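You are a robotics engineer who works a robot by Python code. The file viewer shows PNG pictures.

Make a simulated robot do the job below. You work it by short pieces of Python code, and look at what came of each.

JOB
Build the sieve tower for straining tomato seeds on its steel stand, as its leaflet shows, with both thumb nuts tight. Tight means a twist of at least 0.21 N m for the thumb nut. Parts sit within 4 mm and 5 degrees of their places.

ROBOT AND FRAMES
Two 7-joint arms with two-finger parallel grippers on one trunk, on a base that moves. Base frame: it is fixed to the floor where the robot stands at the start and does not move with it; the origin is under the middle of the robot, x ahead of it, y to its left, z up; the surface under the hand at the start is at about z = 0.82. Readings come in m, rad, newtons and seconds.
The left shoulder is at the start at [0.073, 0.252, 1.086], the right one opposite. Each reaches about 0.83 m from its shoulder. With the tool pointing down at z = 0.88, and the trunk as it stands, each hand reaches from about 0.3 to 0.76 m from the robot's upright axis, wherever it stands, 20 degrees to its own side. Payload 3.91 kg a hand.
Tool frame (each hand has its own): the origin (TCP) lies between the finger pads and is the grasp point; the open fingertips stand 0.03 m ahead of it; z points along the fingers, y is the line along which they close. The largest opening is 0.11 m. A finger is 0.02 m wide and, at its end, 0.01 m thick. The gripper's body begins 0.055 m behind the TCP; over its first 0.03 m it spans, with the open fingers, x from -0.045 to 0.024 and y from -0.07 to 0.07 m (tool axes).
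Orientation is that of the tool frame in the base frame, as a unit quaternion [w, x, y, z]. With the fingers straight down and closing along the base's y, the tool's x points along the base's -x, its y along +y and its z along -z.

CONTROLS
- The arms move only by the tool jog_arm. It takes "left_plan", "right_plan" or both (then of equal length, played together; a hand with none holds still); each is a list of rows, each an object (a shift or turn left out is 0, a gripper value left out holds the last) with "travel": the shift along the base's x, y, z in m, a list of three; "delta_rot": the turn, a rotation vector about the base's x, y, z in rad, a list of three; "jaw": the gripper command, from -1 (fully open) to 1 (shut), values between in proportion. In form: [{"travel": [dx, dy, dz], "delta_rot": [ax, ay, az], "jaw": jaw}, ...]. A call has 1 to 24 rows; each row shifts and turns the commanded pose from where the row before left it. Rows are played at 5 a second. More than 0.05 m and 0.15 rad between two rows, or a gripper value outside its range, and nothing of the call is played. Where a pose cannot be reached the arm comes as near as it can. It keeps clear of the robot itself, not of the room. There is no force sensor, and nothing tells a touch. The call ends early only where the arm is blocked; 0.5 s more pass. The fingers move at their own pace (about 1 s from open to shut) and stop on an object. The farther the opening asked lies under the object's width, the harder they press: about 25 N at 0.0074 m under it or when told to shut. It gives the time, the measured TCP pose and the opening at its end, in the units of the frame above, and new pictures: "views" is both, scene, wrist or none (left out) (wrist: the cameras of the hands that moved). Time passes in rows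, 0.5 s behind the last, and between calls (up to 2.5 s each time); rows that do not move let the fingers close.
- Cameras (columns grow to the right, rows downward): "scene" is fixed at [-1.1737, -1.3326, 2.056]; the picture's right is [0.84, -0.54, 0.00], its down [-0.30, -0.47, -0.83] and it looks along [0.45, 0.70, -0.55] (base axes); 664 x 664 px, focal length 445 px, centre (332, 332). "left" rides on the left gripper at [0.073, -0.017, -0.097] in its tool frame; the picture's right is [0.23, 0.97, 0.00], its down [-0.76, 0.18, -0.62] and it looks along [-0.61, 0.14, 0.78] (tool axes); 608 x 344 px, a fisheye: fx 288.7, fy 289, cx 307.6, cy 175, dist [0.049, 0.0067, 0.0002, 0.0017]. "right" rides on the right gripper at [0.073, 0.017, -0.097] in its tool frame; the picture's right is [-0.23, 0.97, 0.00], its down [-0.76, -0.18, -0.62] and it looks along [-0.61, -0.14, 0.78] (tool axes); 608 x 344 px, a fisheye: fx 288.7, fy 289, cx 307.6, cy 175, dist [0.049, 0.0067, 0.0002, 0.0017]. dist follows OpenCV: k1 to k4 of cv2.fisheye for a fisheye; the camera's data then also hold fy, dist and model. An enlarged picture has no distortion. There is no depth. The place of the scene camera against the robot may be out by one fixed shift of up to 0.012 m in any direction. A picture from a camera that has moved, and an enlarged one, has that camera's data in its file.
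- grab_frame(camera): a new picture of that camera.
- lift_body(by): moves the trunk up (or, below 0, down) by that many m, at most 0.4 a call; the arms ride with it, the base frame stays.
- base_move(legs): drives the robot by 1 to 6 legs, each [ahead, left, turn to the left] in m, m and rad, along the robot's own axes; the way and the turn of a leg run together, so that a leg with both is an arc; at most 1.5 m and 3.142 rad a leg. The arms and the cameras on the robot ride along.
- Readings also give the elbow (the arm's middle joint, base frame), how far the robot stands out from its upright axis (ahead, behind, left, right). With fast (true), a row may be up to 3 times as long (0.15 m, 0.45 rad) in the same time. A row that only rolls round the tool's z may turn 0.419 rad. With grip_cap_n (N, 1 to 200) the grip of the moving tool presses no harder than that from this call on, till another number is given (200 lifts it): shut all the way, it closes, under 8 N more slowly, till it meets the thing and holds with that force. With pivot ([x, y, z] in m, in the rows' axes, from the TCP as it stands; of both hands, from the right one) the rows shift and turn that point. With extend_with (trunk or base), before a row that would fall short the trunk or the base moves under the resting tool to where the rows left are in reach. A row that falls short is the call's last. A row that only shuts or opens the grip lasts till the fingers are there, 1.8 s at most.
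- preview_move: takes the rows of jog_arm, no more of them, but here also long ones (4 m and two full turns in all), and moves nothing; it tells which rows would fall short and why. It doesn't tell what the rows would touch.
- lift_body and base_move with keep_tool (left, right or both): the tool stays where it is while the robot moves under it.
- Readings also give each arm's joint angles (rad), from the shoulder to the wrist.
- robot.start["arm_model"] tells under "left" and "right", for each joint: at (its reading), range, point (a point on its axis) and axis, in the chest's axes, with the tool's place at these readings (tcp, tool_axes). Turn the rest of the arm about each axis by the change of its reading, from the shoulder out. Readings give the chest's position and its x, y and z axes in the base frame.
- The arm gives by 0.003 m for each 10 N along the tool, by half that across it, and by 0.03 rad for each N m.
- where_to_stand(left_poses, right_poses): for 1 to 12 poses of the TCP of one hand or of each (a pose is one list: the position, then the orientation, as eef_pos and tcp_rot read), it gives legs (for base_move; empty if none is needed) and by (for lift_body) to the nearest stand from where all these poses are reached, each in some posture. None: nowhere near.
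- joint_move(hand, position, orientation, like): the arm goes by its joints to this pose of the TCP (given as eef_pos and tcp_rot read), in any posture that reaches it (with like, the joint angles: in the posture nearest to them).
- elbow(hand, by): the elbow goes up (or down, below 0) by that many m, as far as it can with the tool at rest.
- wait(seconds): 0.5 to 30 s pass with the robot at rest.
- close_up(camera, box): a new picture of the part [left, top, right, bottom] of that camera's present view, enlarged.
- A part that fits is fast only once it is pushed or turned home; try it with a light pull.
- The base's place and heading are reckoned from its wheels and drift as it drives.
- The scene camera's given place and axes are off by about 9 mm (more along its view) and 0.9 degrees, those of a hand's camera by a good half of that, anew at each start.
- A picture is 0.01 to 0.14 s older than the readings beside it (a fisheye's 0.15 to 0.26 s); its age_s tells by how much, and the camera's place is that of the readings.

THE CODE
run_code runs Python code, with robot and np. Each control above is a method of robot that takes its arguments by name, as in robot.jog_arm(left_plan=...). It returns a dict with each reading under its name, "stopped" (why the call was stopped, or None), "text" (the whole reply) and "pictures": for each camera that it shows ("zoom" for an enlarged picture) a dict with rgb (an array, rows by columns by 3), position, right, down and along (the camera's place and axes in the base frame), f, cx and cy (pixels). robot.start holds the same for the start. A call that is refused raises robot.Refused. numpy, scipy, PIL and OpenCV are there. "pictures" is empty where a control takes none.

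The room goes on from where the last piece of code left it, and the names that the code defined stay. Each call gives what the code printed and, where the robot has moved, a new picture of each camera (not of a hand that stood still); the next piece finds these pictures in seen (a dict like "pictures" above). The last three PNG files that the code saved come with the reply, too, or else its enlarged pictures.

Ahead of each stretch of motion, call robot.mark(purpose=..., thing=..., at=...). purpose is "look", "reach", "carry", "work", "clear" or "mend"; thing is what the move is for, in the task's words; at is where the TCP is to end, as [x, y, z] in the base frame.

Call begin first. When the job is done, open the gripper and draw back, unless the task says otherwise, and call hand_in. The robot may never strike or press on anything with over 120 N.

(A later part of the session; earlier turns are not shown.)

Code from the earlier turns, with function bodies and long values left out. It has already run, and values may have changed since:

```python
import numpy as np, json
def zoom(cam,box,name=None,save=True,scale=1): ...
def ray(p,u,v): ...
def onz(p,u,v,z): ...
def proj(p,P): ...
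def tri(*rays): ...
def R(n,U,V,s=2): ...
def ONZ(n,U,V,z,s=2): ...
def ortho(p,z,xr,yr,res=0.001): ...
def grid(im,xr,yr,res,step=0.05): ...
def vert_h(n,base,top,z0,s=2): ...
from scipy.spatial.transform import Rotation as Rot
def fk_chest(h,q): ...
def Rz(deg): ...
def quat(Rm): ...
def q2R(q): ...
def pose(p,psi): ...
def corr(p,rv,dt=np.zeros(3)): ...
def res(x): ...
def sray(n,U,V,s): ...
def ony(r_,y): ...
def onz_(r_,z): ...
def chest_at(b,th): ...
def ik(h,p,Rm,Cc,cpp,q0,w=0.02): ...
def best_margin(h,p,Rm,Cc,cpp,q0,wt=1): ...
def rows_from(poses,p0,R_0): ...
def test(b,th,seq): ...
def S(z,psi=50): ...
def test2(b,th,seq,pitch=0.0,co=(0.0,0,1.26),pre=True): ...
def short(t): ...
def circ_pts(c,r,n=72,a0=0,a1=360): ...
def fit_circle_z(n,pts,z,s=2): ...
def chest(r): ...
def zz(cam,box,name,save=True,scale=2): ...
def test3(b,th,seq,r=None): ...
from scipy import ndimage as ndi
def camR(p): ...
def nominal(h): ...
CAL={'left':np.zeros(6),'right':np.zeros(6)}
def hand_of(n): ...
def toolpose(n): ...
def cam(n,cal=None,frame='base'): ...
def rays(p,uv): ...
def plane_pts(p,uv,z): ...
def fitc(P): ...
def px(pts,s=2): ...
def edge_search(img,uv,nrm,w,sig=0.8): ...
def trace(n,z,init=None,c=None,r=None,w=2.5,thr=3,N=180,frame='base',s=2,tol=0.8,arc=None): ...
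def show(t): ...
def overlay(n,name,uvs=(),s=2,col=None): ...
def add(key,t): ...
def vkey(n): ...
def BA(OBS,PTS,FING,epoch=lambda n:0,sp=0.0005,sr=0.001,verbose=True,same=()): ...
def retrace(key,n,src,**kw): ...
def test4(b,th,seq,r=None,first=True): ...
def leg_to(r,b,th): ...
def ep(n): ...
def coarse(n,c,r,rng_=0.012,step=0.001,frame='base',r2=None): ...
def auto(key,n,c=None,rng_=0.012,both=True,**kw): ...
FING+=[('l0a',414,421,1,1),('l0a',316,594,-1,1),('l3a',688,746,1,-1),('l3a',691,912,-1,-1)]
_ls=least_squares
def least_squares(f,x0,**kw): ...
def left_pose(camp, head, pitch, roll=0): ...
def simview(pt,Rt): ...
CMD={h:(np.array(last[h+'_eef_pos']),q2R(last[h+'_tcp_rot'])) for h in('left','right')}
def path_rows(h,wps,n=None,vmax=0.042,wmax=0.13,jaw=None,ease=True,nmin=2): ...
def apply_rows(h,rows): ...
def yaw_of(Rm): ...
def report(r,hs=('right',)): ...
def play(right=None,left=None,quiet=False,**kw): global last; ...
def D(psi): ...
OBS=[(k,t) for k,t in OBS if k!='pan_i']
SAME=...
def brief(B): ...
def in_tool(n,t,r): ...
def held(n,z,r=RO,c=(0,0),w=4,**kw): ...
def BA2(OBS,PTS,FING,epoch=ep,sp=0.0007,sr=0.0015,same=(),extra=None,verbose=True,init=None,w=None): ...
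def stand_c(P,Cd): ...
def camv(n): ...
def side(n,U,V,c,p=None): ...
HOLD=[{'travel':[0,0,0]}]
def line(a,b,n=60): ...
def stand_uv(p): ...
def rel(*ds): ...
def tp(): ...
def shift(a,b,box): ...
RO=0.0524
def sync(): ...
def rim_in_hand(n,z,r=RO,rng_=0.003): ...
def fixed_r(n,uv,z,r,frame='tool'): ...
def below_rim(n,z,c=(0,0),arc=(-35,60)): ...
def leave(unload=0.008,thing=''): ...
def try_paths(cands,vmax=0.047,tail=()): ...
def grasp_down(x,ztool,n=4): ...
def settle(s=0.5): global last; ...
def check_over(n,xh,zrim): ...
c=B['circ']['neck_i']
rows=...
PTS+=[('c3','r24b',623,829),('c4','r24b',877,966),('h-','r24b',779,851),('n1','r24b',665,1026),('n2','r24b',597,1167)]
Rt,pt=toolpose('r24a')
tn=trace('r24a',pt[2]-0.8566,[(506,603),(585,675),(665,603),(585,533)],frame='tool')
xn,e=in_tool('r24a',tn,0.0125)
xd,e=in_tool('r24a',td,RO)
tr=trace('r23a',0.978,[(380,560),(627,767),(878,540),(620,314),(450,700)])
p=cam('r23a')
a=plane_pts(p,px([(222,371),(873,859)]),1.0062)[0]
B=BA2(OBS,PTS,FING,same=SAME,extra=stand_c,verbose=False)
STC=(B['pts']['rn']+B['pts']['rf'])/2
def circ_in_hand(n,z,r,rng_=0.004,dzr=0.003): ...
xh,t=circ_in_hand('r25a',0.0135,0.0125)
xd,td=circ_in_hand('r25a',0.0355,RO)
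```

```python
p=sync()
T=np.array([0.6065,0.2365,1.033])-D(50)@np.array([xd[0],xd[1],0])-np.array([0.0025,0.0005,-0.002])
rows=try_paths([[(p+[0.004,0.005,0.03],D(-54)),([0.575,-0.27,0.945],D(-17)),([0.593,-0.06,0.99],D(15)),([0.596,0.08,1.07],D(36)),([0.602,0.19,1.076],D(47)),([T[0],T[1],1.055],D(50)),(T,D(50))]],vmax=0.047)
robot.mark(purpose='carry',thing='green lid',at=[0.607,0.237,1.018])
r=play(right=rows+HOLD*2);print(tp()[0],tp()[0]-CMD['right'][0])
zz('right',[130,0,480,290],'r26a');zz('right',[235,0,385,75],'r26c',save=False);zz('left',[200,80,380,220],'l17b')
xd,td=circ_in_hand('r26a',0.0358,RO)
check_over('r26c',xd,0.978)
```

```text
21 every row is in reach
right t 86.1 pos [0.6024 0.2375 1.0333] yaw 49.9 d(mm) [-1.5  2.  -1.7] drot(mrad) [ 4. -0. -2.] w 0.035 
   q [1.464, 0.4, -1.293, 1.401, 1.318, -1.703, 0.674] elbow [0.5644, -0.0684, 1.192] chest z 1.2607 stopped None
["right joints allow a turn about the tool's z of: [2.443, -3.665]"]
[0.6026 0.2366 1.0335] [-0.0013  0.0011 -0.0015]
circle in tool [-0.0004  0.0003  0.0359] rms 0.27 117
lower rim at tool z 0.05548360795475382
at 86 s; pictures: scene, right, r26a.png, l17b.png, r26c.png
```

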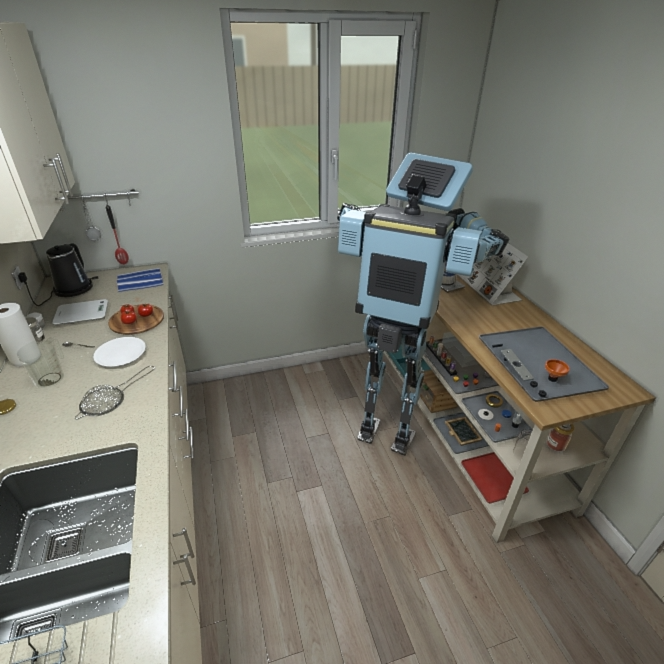

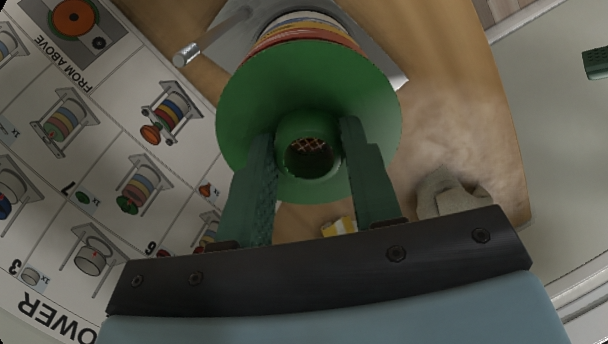

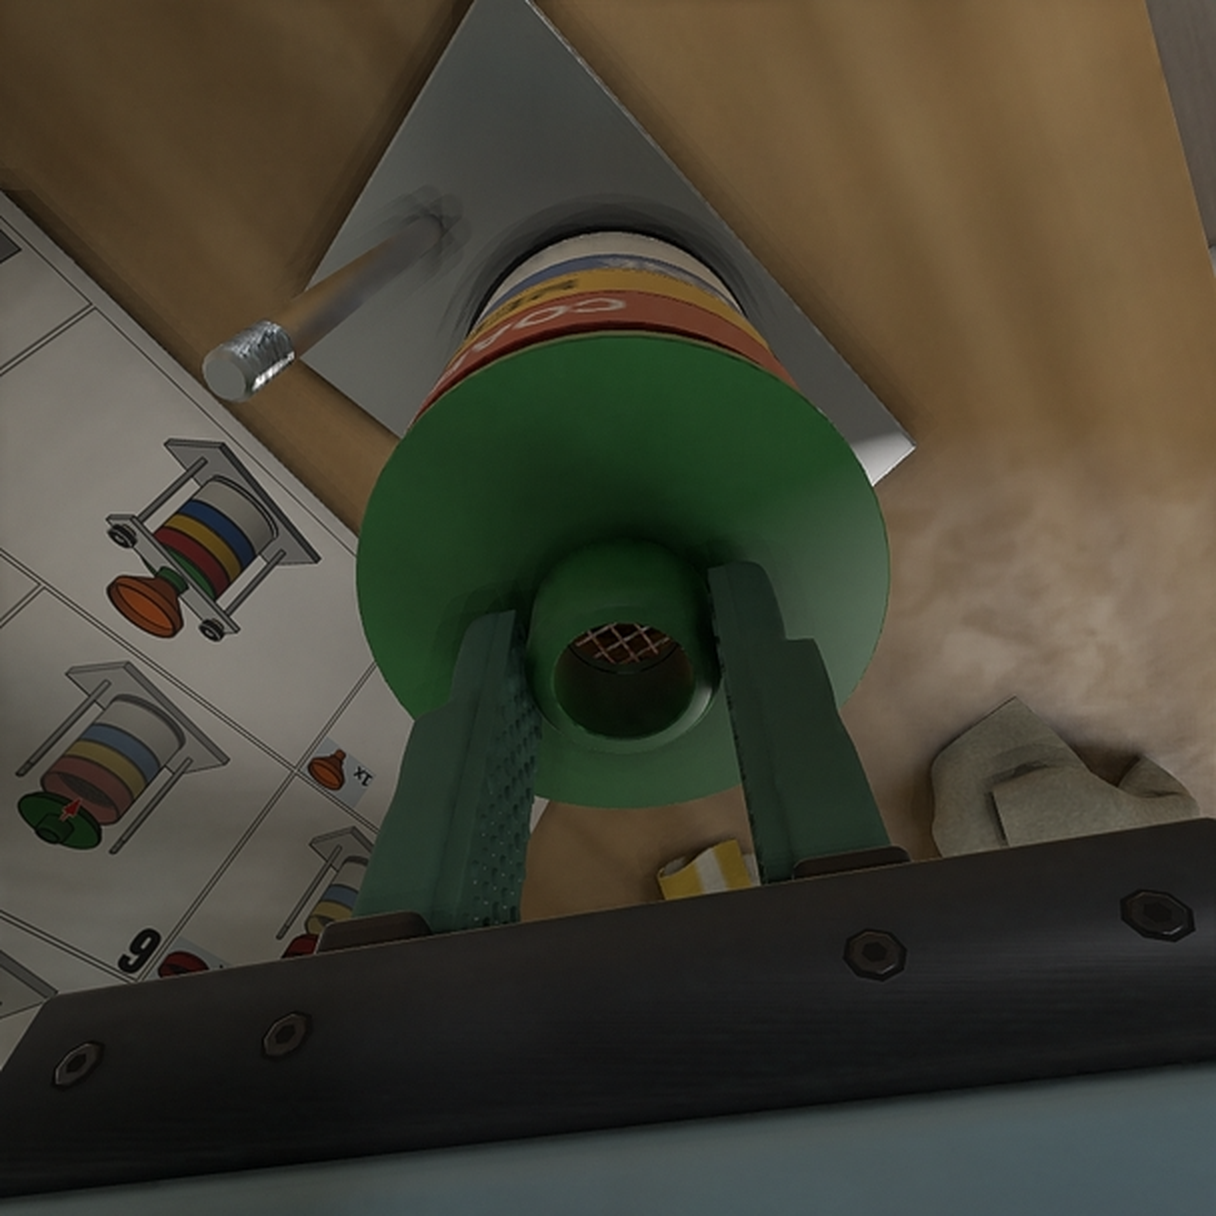

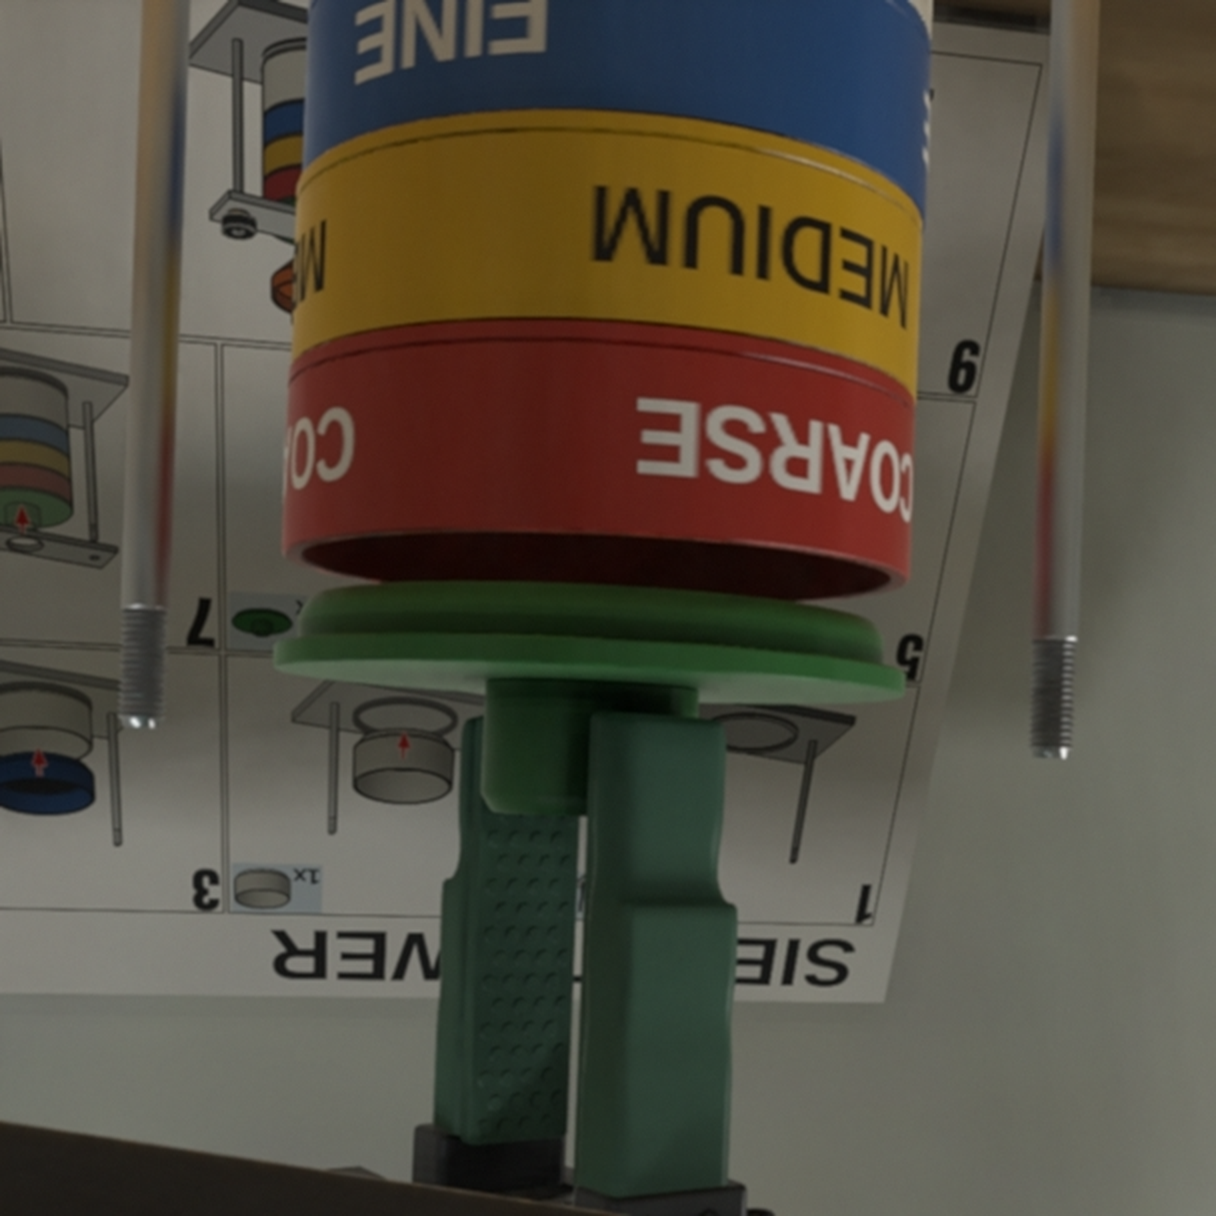

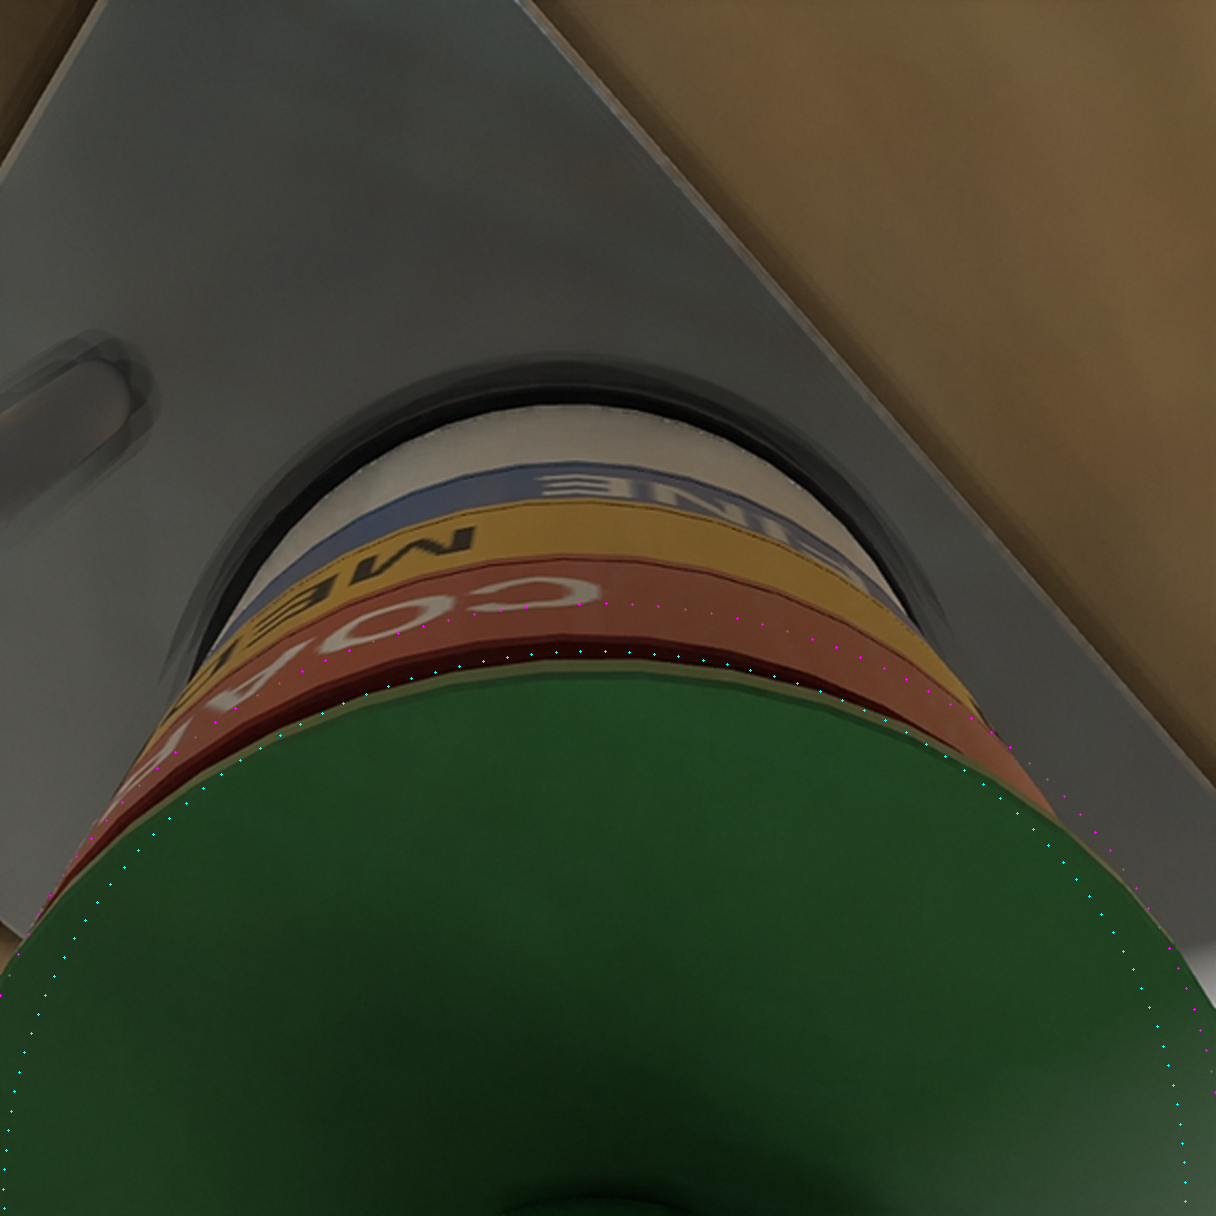

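```python
off,e=fixed_r('r26c',px([(100,842),(300,697),(570,634),(800,675),(960,752)]),0.0555,RO);print('to red rim',D(50)@np.r_[off-xd[:2],0],e)
p=cam('r26a');a=plane_pts(p,px([(223,375)]),1.006)[0][0];err=B['pts']['rn']-a;print('pose err',err)
Rt,pt=toolpose('r26a');lidc=pt+Rt@xd+err;print('lid',lidc,'to stand centre',STC-lidc)
for UV in[(283,550),(910,578),(274,652),(905,684),(141,727),(1050,758)]: print(UV,side('l17b',*UV,STC))
```

```text
to red rim [0.0023 0.0003 0.    ] 0.6271057566383824
pose err [0.0004 0.0003 0.0001]
lid [0.6031 0.2376 0.9977] to stand centre [ 0.005  -0.001   0.0083]
(283, 550) [-0.0521  0.9766]
(910, 578) [0.0551 0.977 ]
(274, 652) [-0.053   0.9939]
(905, 684) [0.0548 0.9954]
(141, 727) [-0.0745  1.0074]
(1050, 758) [0.0809 1.0074]
at 86 s; pictures: none, as the robot has not moved
```

```python
p0=sync()
robot.mark(purpose='work',thing='green lid: seat and press home',at=[0.6075,0.2365,1.018])
r=play(right=rel([0.0024,0.0002,-0.003],[0,0,-0.005],[0,0,-0.005],[0.0012,-0.0003,-0.002],[0.001,-0.0002,-0.002],[0,0,-0.004])+HOLD)
print(tp()[0],tp()[0]-p0)
zz('right',[130,0,480,290],'r27a');zz('left',[200,80,380,220],'l18b');zz('right',[160,25,220,85],'r27b',save=False)
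xd,td=circ_in_hand('r27a',0.0358,RO)
def rod_tip(n,guess,z=1.006,rng_=0.004,r=0.003):
    cc=coarse(n,np.array([guess[0],guess[1],z]),r,rng_,0.0003);t=trace(n,z,c=cc,r=r,w=3,N=60,thr=1.0,tol=1.5);return t
t=rod_tip('r27b',B['pts']['rn']);show(t);overlay('r27b','r27b',[t['uv']])
Rt,pt=toolpose('r27a');print('lid - centre',pt+Rt@xd+(B['pts']['rn']-t['c'])-STC)
```

```text
right t 87.7 pos [0.6064 0.2375 1.0192] yaw 49.9 d(mm) [-0.8  1.2  6.7] drot(mrad) [ 4. -3. -2.] w 0.035 
   q [1.442, 0.393, -1.302, 1.368, 1.297, -1.677, 0.649] elbow [0.5647, -0.0675, 1.1812] chest z 1.2604 stopped None
["right joints allow a turn about the tool's z of: [2.443, -3.665]"]
[0.608  0.2367 1.0182] [ 0.0054  0.     -0.0153]
circle in tool [0.0002 0.0004 0.0357] rms 0.29 135
r27b [0.5967 0.1611 1.006 ] 0.00299 rms 0.63 45
lid - centre [ 0.0037 -0.0017 -0.0234]
at 88 s; pictures: scene, right, r27a.png, l18b.png, r27b.png
```

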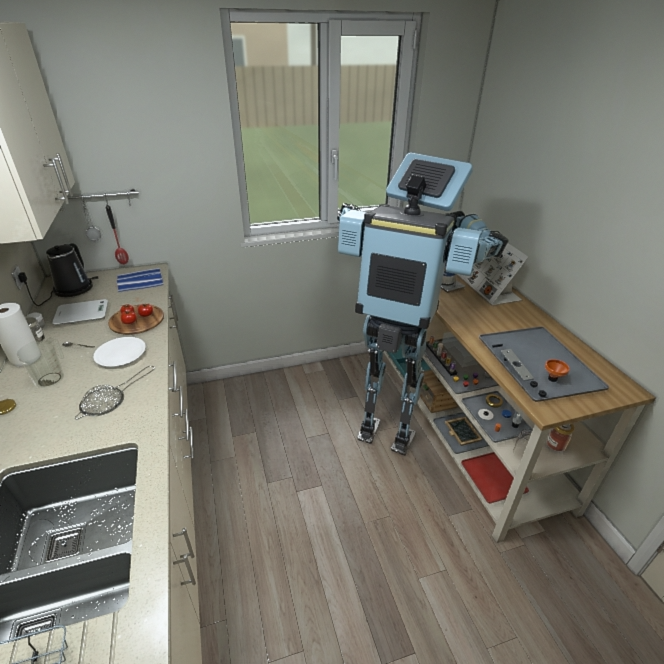

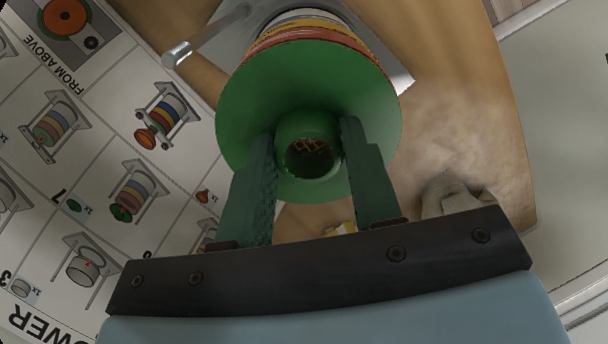

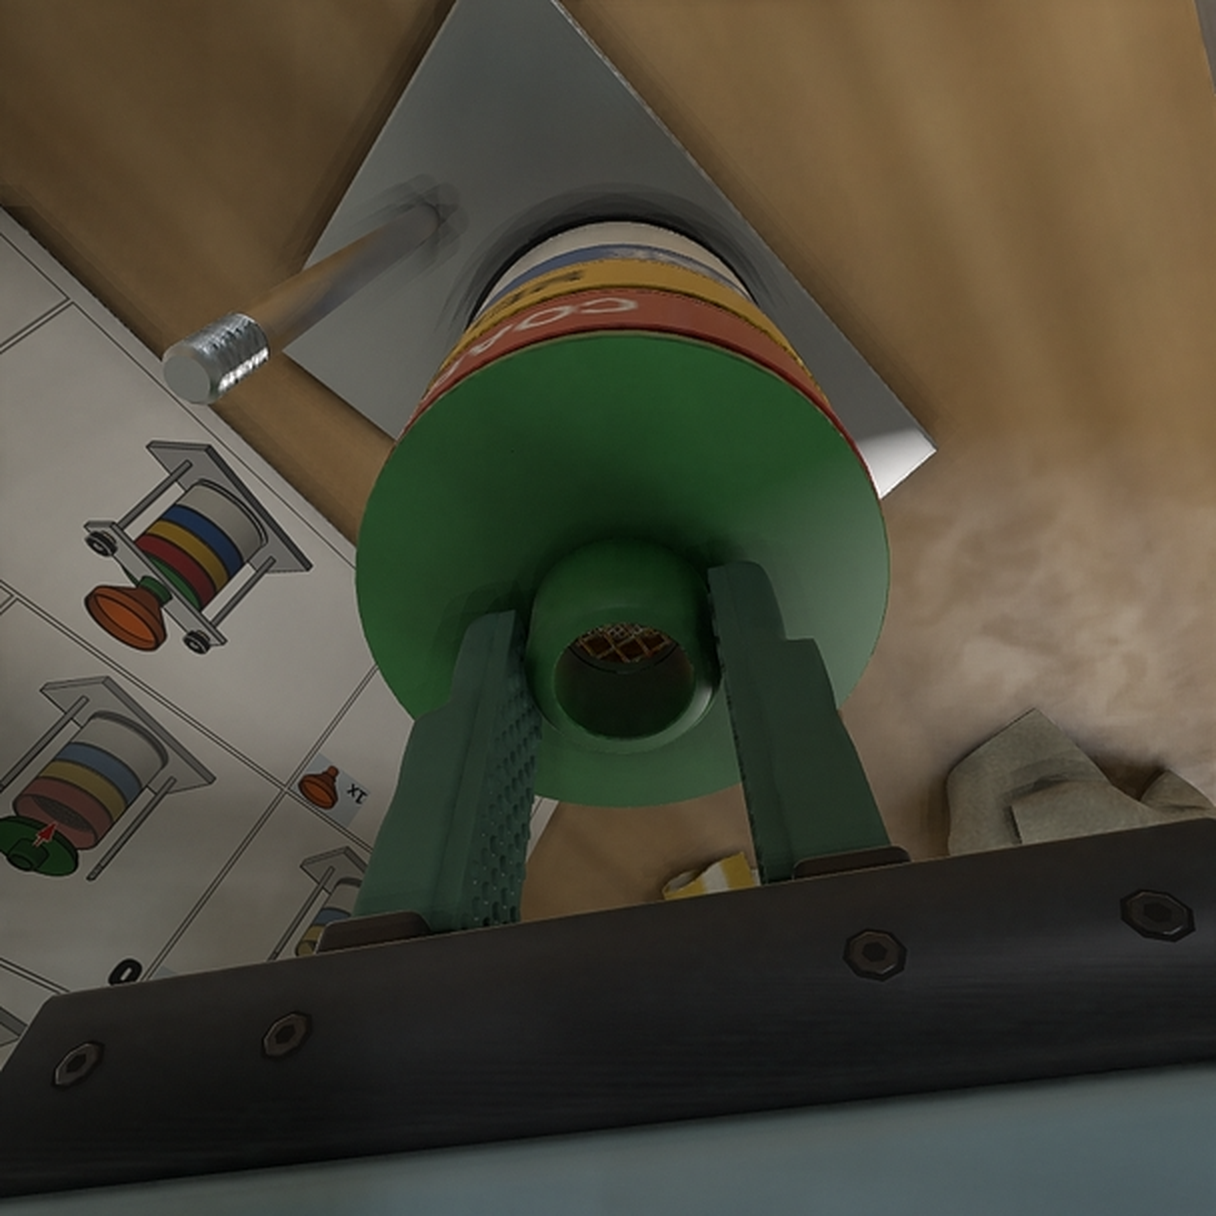

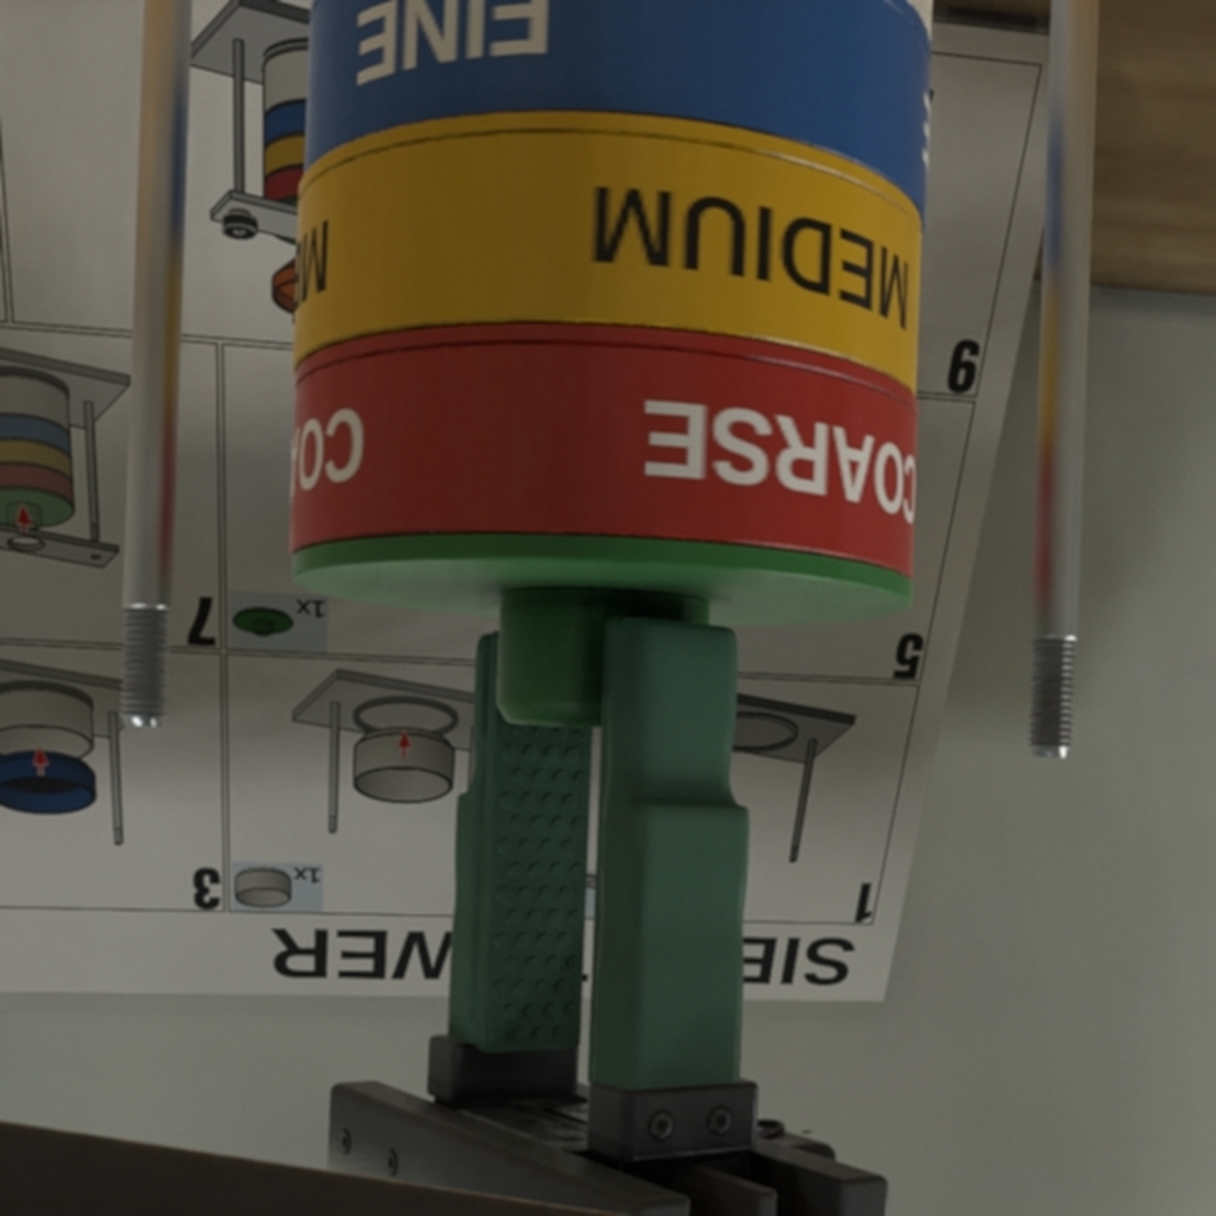

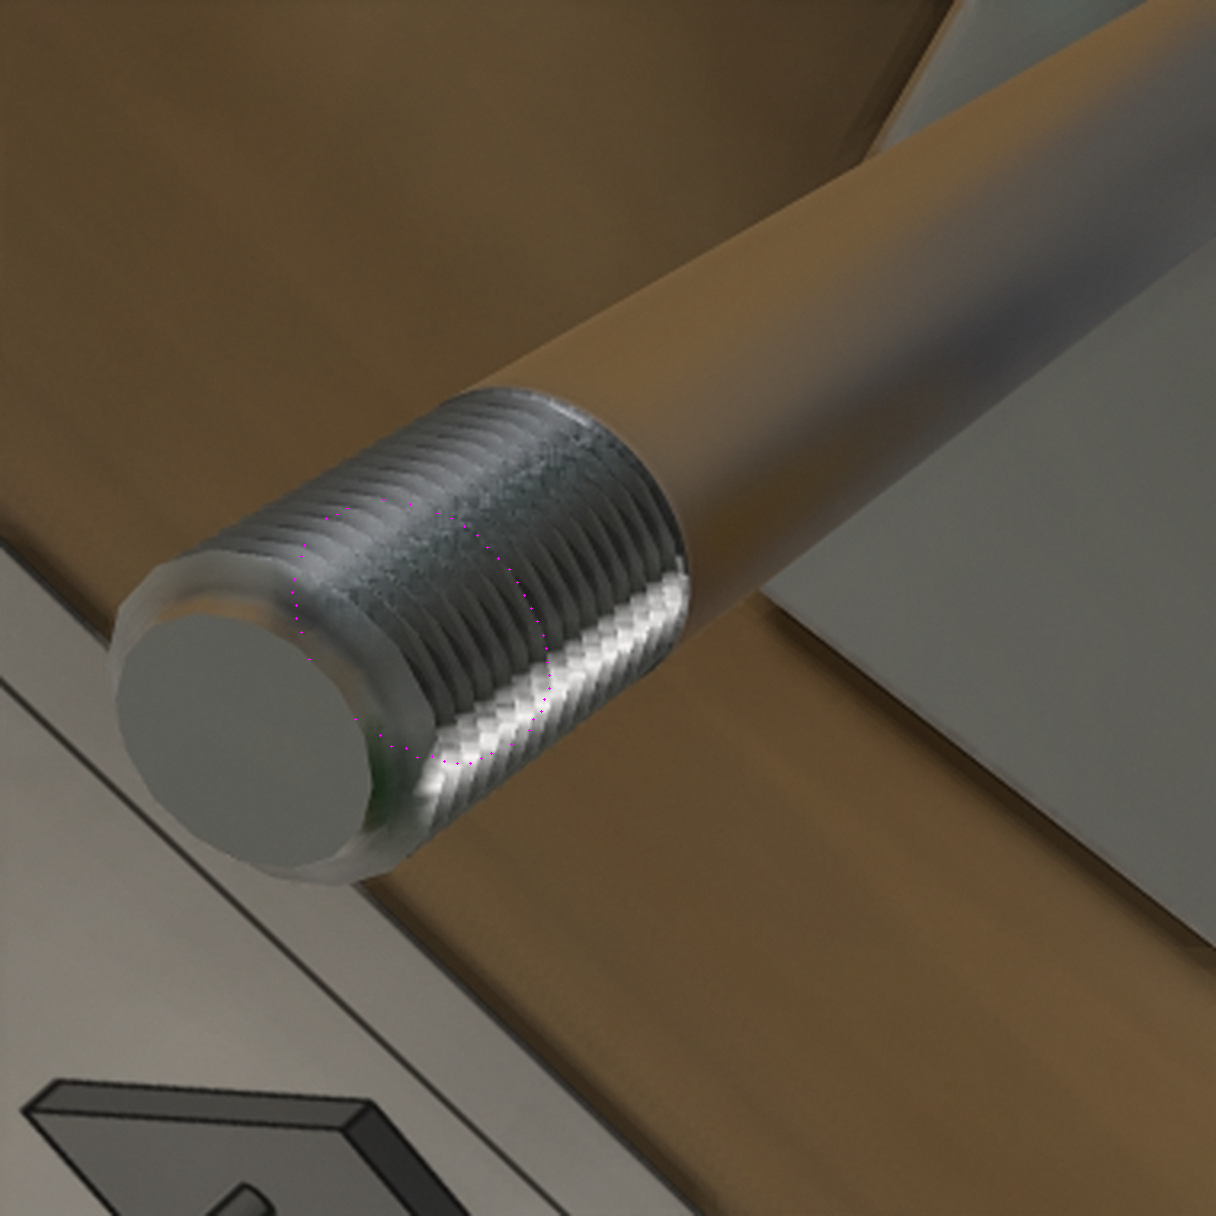

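```python
a=plane_pts(cam('r27b'),px([(244,740)]),1.006)[0][0];print('lid - centre',pt+Rt@xd+(B['pts']['rn']-a)-STC)
PTS+=[('rn','r27b',244,740),('B','r27a',937,449),('rn','r26a',223,375),('B','r26a',915,448)]
P=B['pts'];bc=(P['c1']+P['c2']+P['c3']+P['c4'])/4
ax=(P['c3']+P['c4']-P['c1']-P['c2'])/2;BL=np.linalg.norm(ax);ax/=BL
wy=(P['c2']+P['c4']-P['c1']-P['c3'])/2;print('len',BL,'width',np.linalg.norm(wy),'centre',bc,(P['h+']+P['h-'])/2,'axis',ax,'w',wy/np.linalg.norm(wy),np.linalg.norm(P['h+']-P['h-']))
# thickness from the r11b end face
o,d=ray(cam('r11b'),*px([978,428]));nrm=np.cross(ax,wy/np.linalg.norm(wy));print(nrm,tri((o,d),(P['c2'],nrm))[0]-P['c2'])
o,d=ray(cam('r19b'),*px([232,421]));print(tri((o,d),(P['c2'],nrm))[0]-P['c2'])
tx=ax;ty=np.array([ax[1],-ax[0],0]);ty/=np.linalg.norm(ty);tz=np.cross(tx,ty);RB=np.stack([tx,ty,tz],1);print(RB,yaw_of(RB))
```

```text
lid - centre [-0.0014  0.001  -0.0234]
len 0.18918033337236617 width 0.04923880175912966 centre [ 0.3207 -0.4871  0.8391] [ 0.3207 -0.4872  0.8393] axis [-0.3408 -0.9363 -0.0855] w [ 0.9394 -0.3429 -0.0029] 0.15590502564795986
[-0.0267 -0.0813  0.9963] [-0.0002  0.0007 -0.0066]
[ 0.0002  0.0006 -0.0083]
[[-0.3408 -0.9397  0.0293]
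 [-0.9363  0.342   0.0804]
 [-0.0855  0.     -0.9963]] 70.00055138029853
at 88 s; pictures: none, as the robot has not moved
```

```python
def J(w): return float(np.clip(1-2*w/0.11,-1,1))
bc=np.array([0.3207,-0.4871,0.8392]);H=bc-RB[:,2]*0.046
p=CMD['right'][0]
pre=rel([0,0,0.005])+[{'jaw':J(0.061)}]+rel([0,0,0.012],[0,0,0.022])
saved=CMD['right'];apply_rows('right',pre);p=CMD['right'][0]
off=np.array([-0.002,0,0.002])
cands=[[(p+[-0.004,-0.04,0.012],D(51)),([0.595,0.1,1.058],D(54)),([0.59,-0.05,0.99],D(58)),([0.55,-0.28,0.94],D(63)),([0.42,-0.46,0.92],D(68)),(H-off+[0.004,-0.001,0.014],RB),(H-off,RB)]]
rows=path_rows('right',cands[0],vmax=0.047);CMD['right']=saved
print(len(rows),robot.preview_move(right_plan=rel([0,0,0.039])+rows)['text'])
```

```text
21 every row is in reach
at 88 s; pictures: scene
```

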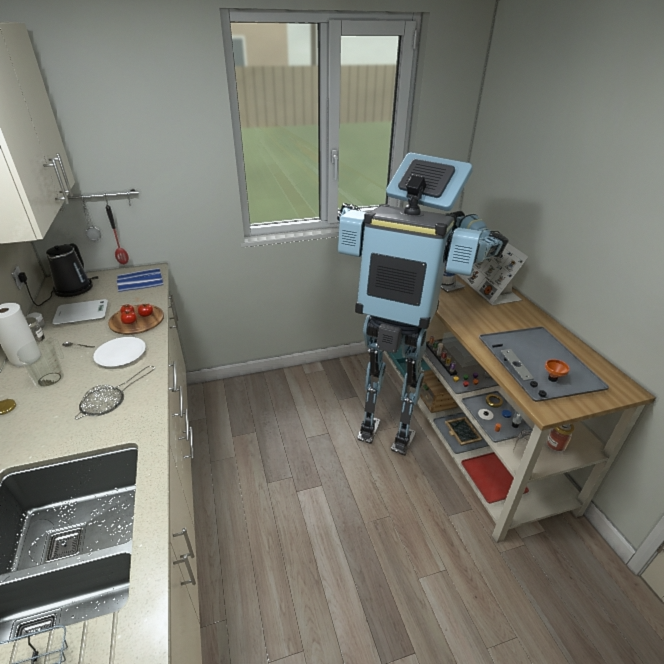

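```python
robot.mark(purpose='clear',thing='green lid',at=[0.607,0.237,1.052])
r=play(right=pre,quiet=True);zz('right',[130,0,480,290],'r28a',save=False)
robot.mark(purpose='reach',thing='clamp bar',at=[0.32,-0.489,0.86])
r=play(right=rows+HOLD*2);print(tp()[0]-CMD['right'][0])
zz('right',[160,0,460,240],'r29a');zz('right',[245,0,385,20],'r29b')
```

```text
right t 93.9 pos [ 0.3239 -0.4886  0.8872] yaw 70.0 d(mm) [2.5 2.2 4.2] drot(mrad) [2. 2. 0.] w 0.0609 
   q [1.136, 2.4, -2.351, 1.988, 1.89, -0.333, -1.522] elbow [0.2129, -0.4691, 1.3627] chest z 1.2599 stopped None
["right joints allow a turn about the tool's z of: [5.236, -1.571]"]
[ 0.0031 -0.0005  0.0041]
at 94 s; pictures: scene, right, r29a.png, r29b.png
```

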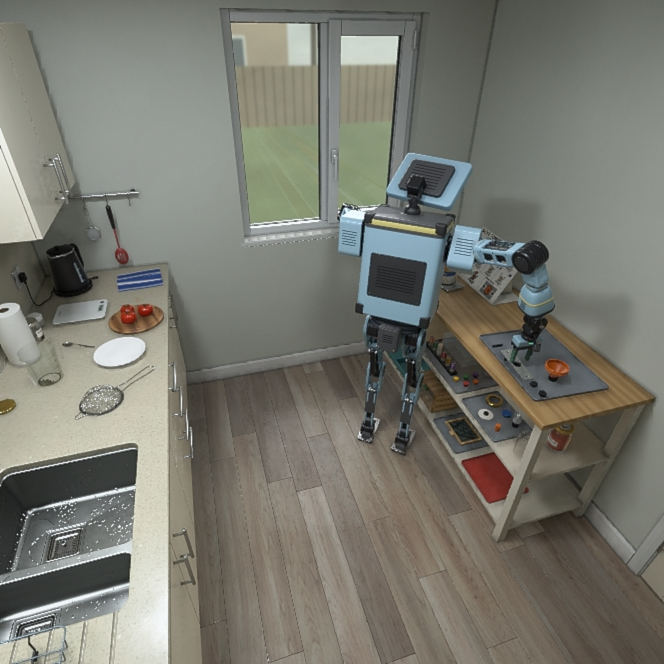

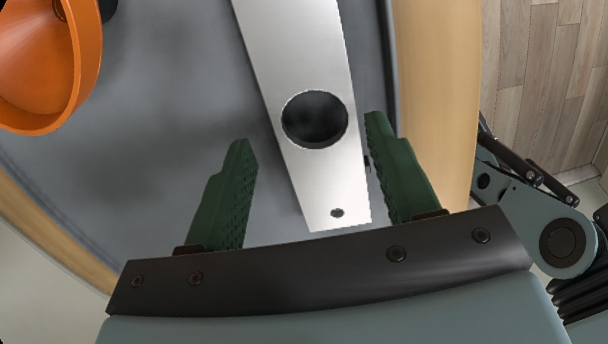

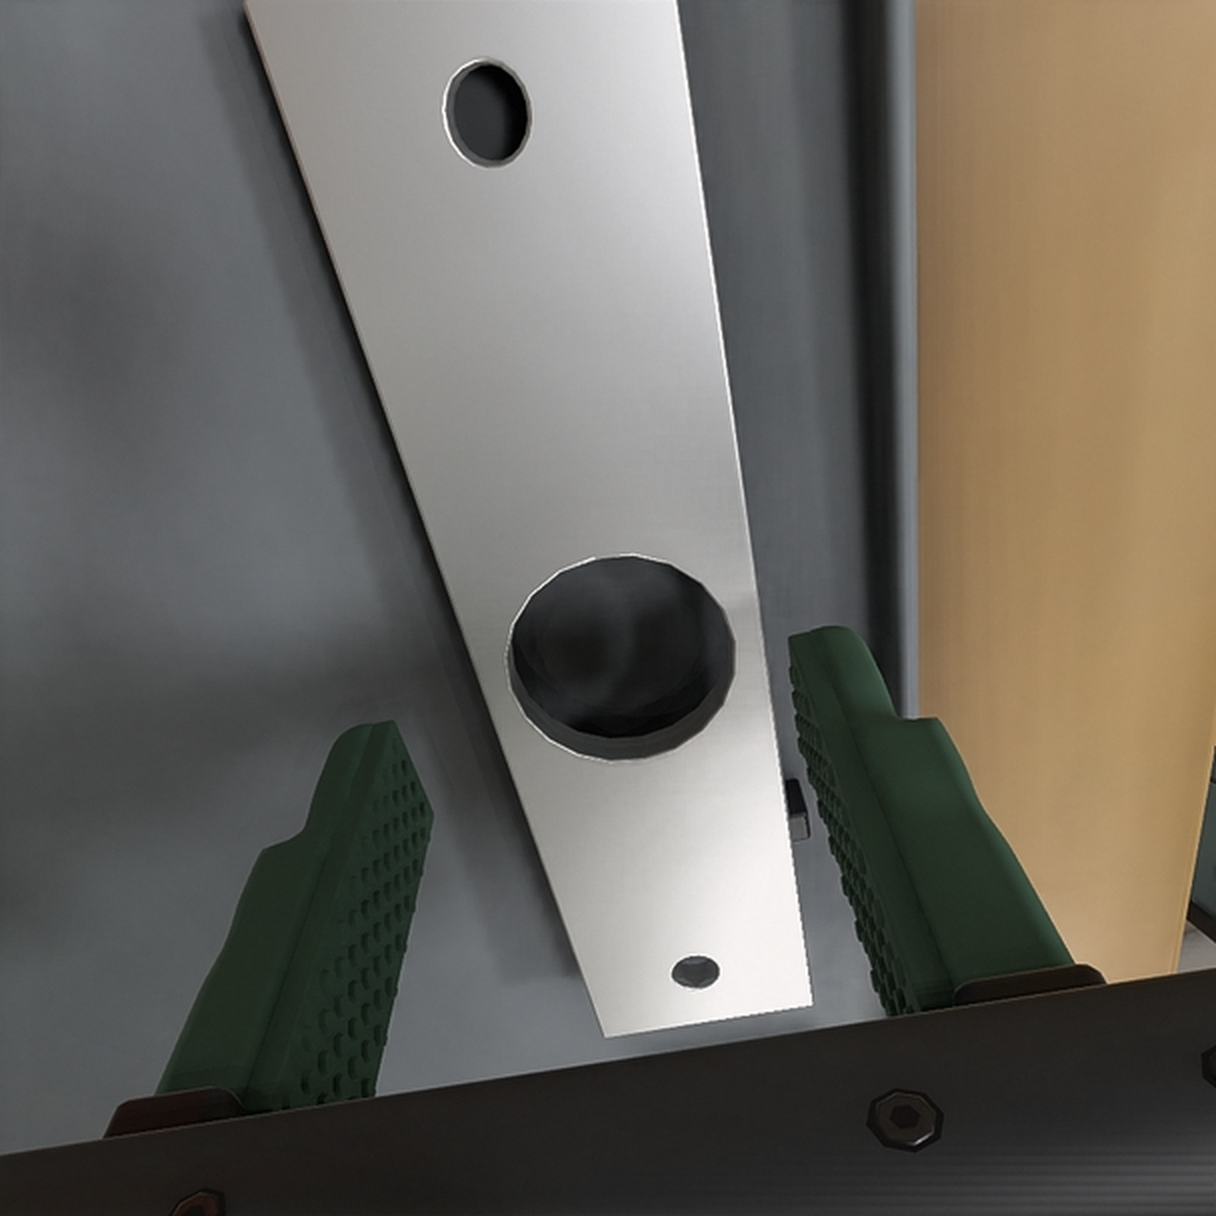

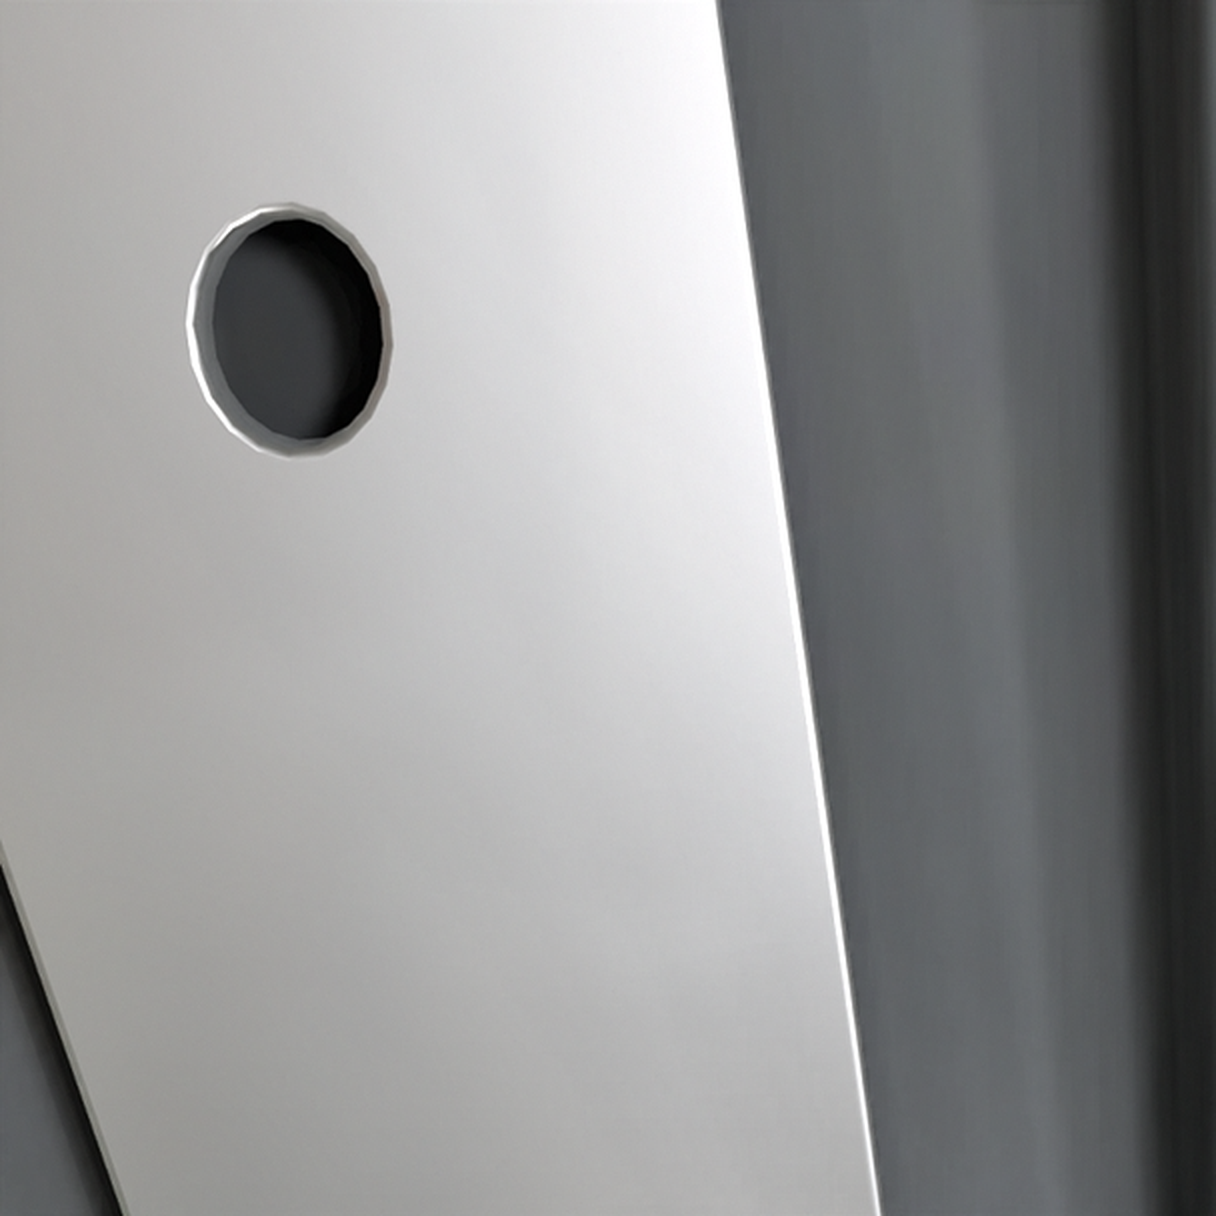

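```python
PTS+=[('h-','r29b',289,331),('h+','r29a',695,971),('c1','r29a',812,1006),('c2','r29a',607,1037)]
zz('right',[0,0,110,140],'r29c',save=False)
B=BA2(OBS,PTS,FING,same=SAME,extra=stand_c,verbose=False);P=B['pts']
CAL['right']=B['right'].copy();CAL['left']=B['left'].copy();STC=(P['rn']+P['rf'])/2
print(B['views'][vkey('r29a')],STC,P['rn'],P['rf'],P['h+'],P['h-'])
HS=np.linalg.norm(P['h+']-P['h-'])/2;print(HS)
def bar_pose(obs,x0=(0,0,0.046,0,0,0)):
    M={'hn':[HS,0,0],'hf':[-HS,0,0],'c':[0,0,0],'c1':[-0.0946,0.0246,0],'c2':[-0.0946,-0.0246,0],'c3':[0.0946,0.0246,0],'c4':[0.0946,-0.0246,0]}
    def f(x):
        Rm=Rot.from_rotvec(x[3:]).as_matrix();e=[]
        for k,n,U,V in obs:
            p=cam(n,frame='tool')
            if k in M: e+=list(proj(p,Rm@M[k]+x[:3])[0]-px([U,V]))
            elif k in('e+','e-'):
                o,d=ray(p,*px([U,V]));o=Rm.T@(o-x[:3]);d=Rm.T@d;t=-o[2]/d[2];e.append(((o+d*t)[1]-(0.0246 if k=='e+' else -0.0246))/t*p['f'])
            elif k=='big':
                o,d=ray(p,*px([U,V]));o=Rm.T@(o-x[:3]);d=Rm.T@d;t=-o[2]/d[2];e.append((np.linalg.norm((o+d*t)[:2])-RBIG)/t*p['f']*0.5)
        return np.array(e)
    s=_ls(f,np.array(x0,float),x_scale=1e-3);print('bar in tool',s.x,'res',s.fun.round(1));return s.x
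RBIG=0.0197
xb=bar_pose([('hn','r29b',289,331),('hf','r29a',695,971),('c1','r29a',812,1006),('c2','r29a',607,1037),('e+','r29a',679,2),('e+','r29b',880,1212),('e+','r29a',760,620),('e-','r29a',480,665),('e-','r29a',250,8),('big','r29a',506,662),('big','r29a',737,655),('big','r29a',622,552),('big','r29a',620,763)])
```

```text
right [-0.005   0.0042  0.0015  0.0061  0.0007 -0.0048] sd [0.0007 0.0007 0.0012 0.0003 0.0002 0.0005]
left [ 0.0033  0.0022 -0.0024  0.0026  0.0019  0.0003] sd [0.0011 0.0011 0.0011 0.0003 0.0003 0.0005]
fing [0.0097 0.0556 0.0299] ep [ 0.0008  0.0001 -0.005   0.0003  0.0006 -0.0034]
bad [('c1', 'r0b', array([-0.1,  1. ])), ('A', 'l0a', array([-0.3, -1.1])), ('B', 'l0a', array([-1., -1.])), ('C', 'l0a', array([1.2, 0.7])), ('rn', 'l0a', array([-0.6,  1.3])), ('C', 'l2a', array([ 1.3, -0.1])), ('D', 'l2a', array([-1.2, -0.2])), ('rf', 'l3a', array([-0.4,  0.9])), ('bn', 'r8c', array([ 1., -3.])), ('D', 'l6c', array([-0.9,  0.6])), ('A', 'r13b', array([-1.1, -0.3])), ('B', 'r13b', array([1. , 1.5])), ('bn', 'r13b', array([3. , 0.1])), ('c2', 'r29a', array([-1. , -0.1]))]
[-0.0002  0.      0.     -0.0002  0.0002 -0.0004] [0.6082 0.2366 1.006 ] [0.601  0.1591 1.0061] [0.6155 0.3141 1.0059] [ 0.3473 -0.4144  0.8458] [ 0.2942 -0.5603  0.8324]
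0.0779552608150674
bar in tool [ 0.0018  0.0046  0.0478 -0.0205 -0.0027  0.0009] res [ 0.7 -0.1  0.4  0.5  1.1 -0.1 -1.1 -0.7  1.2 -0.  -0.5  1.7  0.4  0.4  0.4  0.4  1.1]
at 94 s; pictures: 314_zoom.png
```

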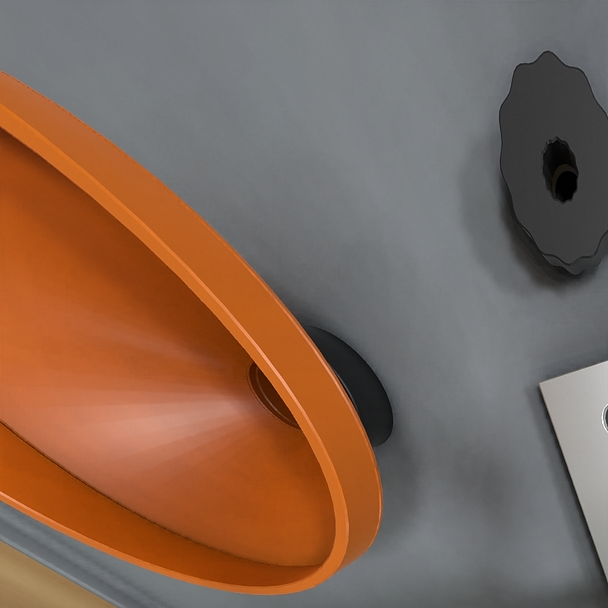

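```python
sync();Rt=CMD['right'][1]
robot.mark(purpose='reach',thing='clamp bar',at=[0.32,-0.489,0.86])
rows=rel(Rt@[0.0016,0.004,0.003],Rt@[0.0002,0.0006,0.007],Rt@[0,0,0.008],Rt@[0,0,0.006],Rt@[0,0,0.0028])
r=play(right=rows+[{'jaw':1.0}])
zz('right',[160,0,460,240],'r30a');zz('right',[215,0,355,20],'r30b')
```

```text
right t 96.1 pos [ 0.3183 -0.4873  0.8585] yaw 70.0 d(mm) [-2.   1.9 -1.7] drot(mrad) [1. 1. 0.] w 0.0495 
   q [1.192, 2.334, -2.45, 1.943, 1.855, -0.264, -1.489] elbow [0.2284, -0.4775, 1.3444] chest z 1.2599 stopped None
["right joints allow a turn about the tool's z of: [5.236, -1.571]"]
at 96 s; pictures: scene, right, r30a.png, r30b.png
```

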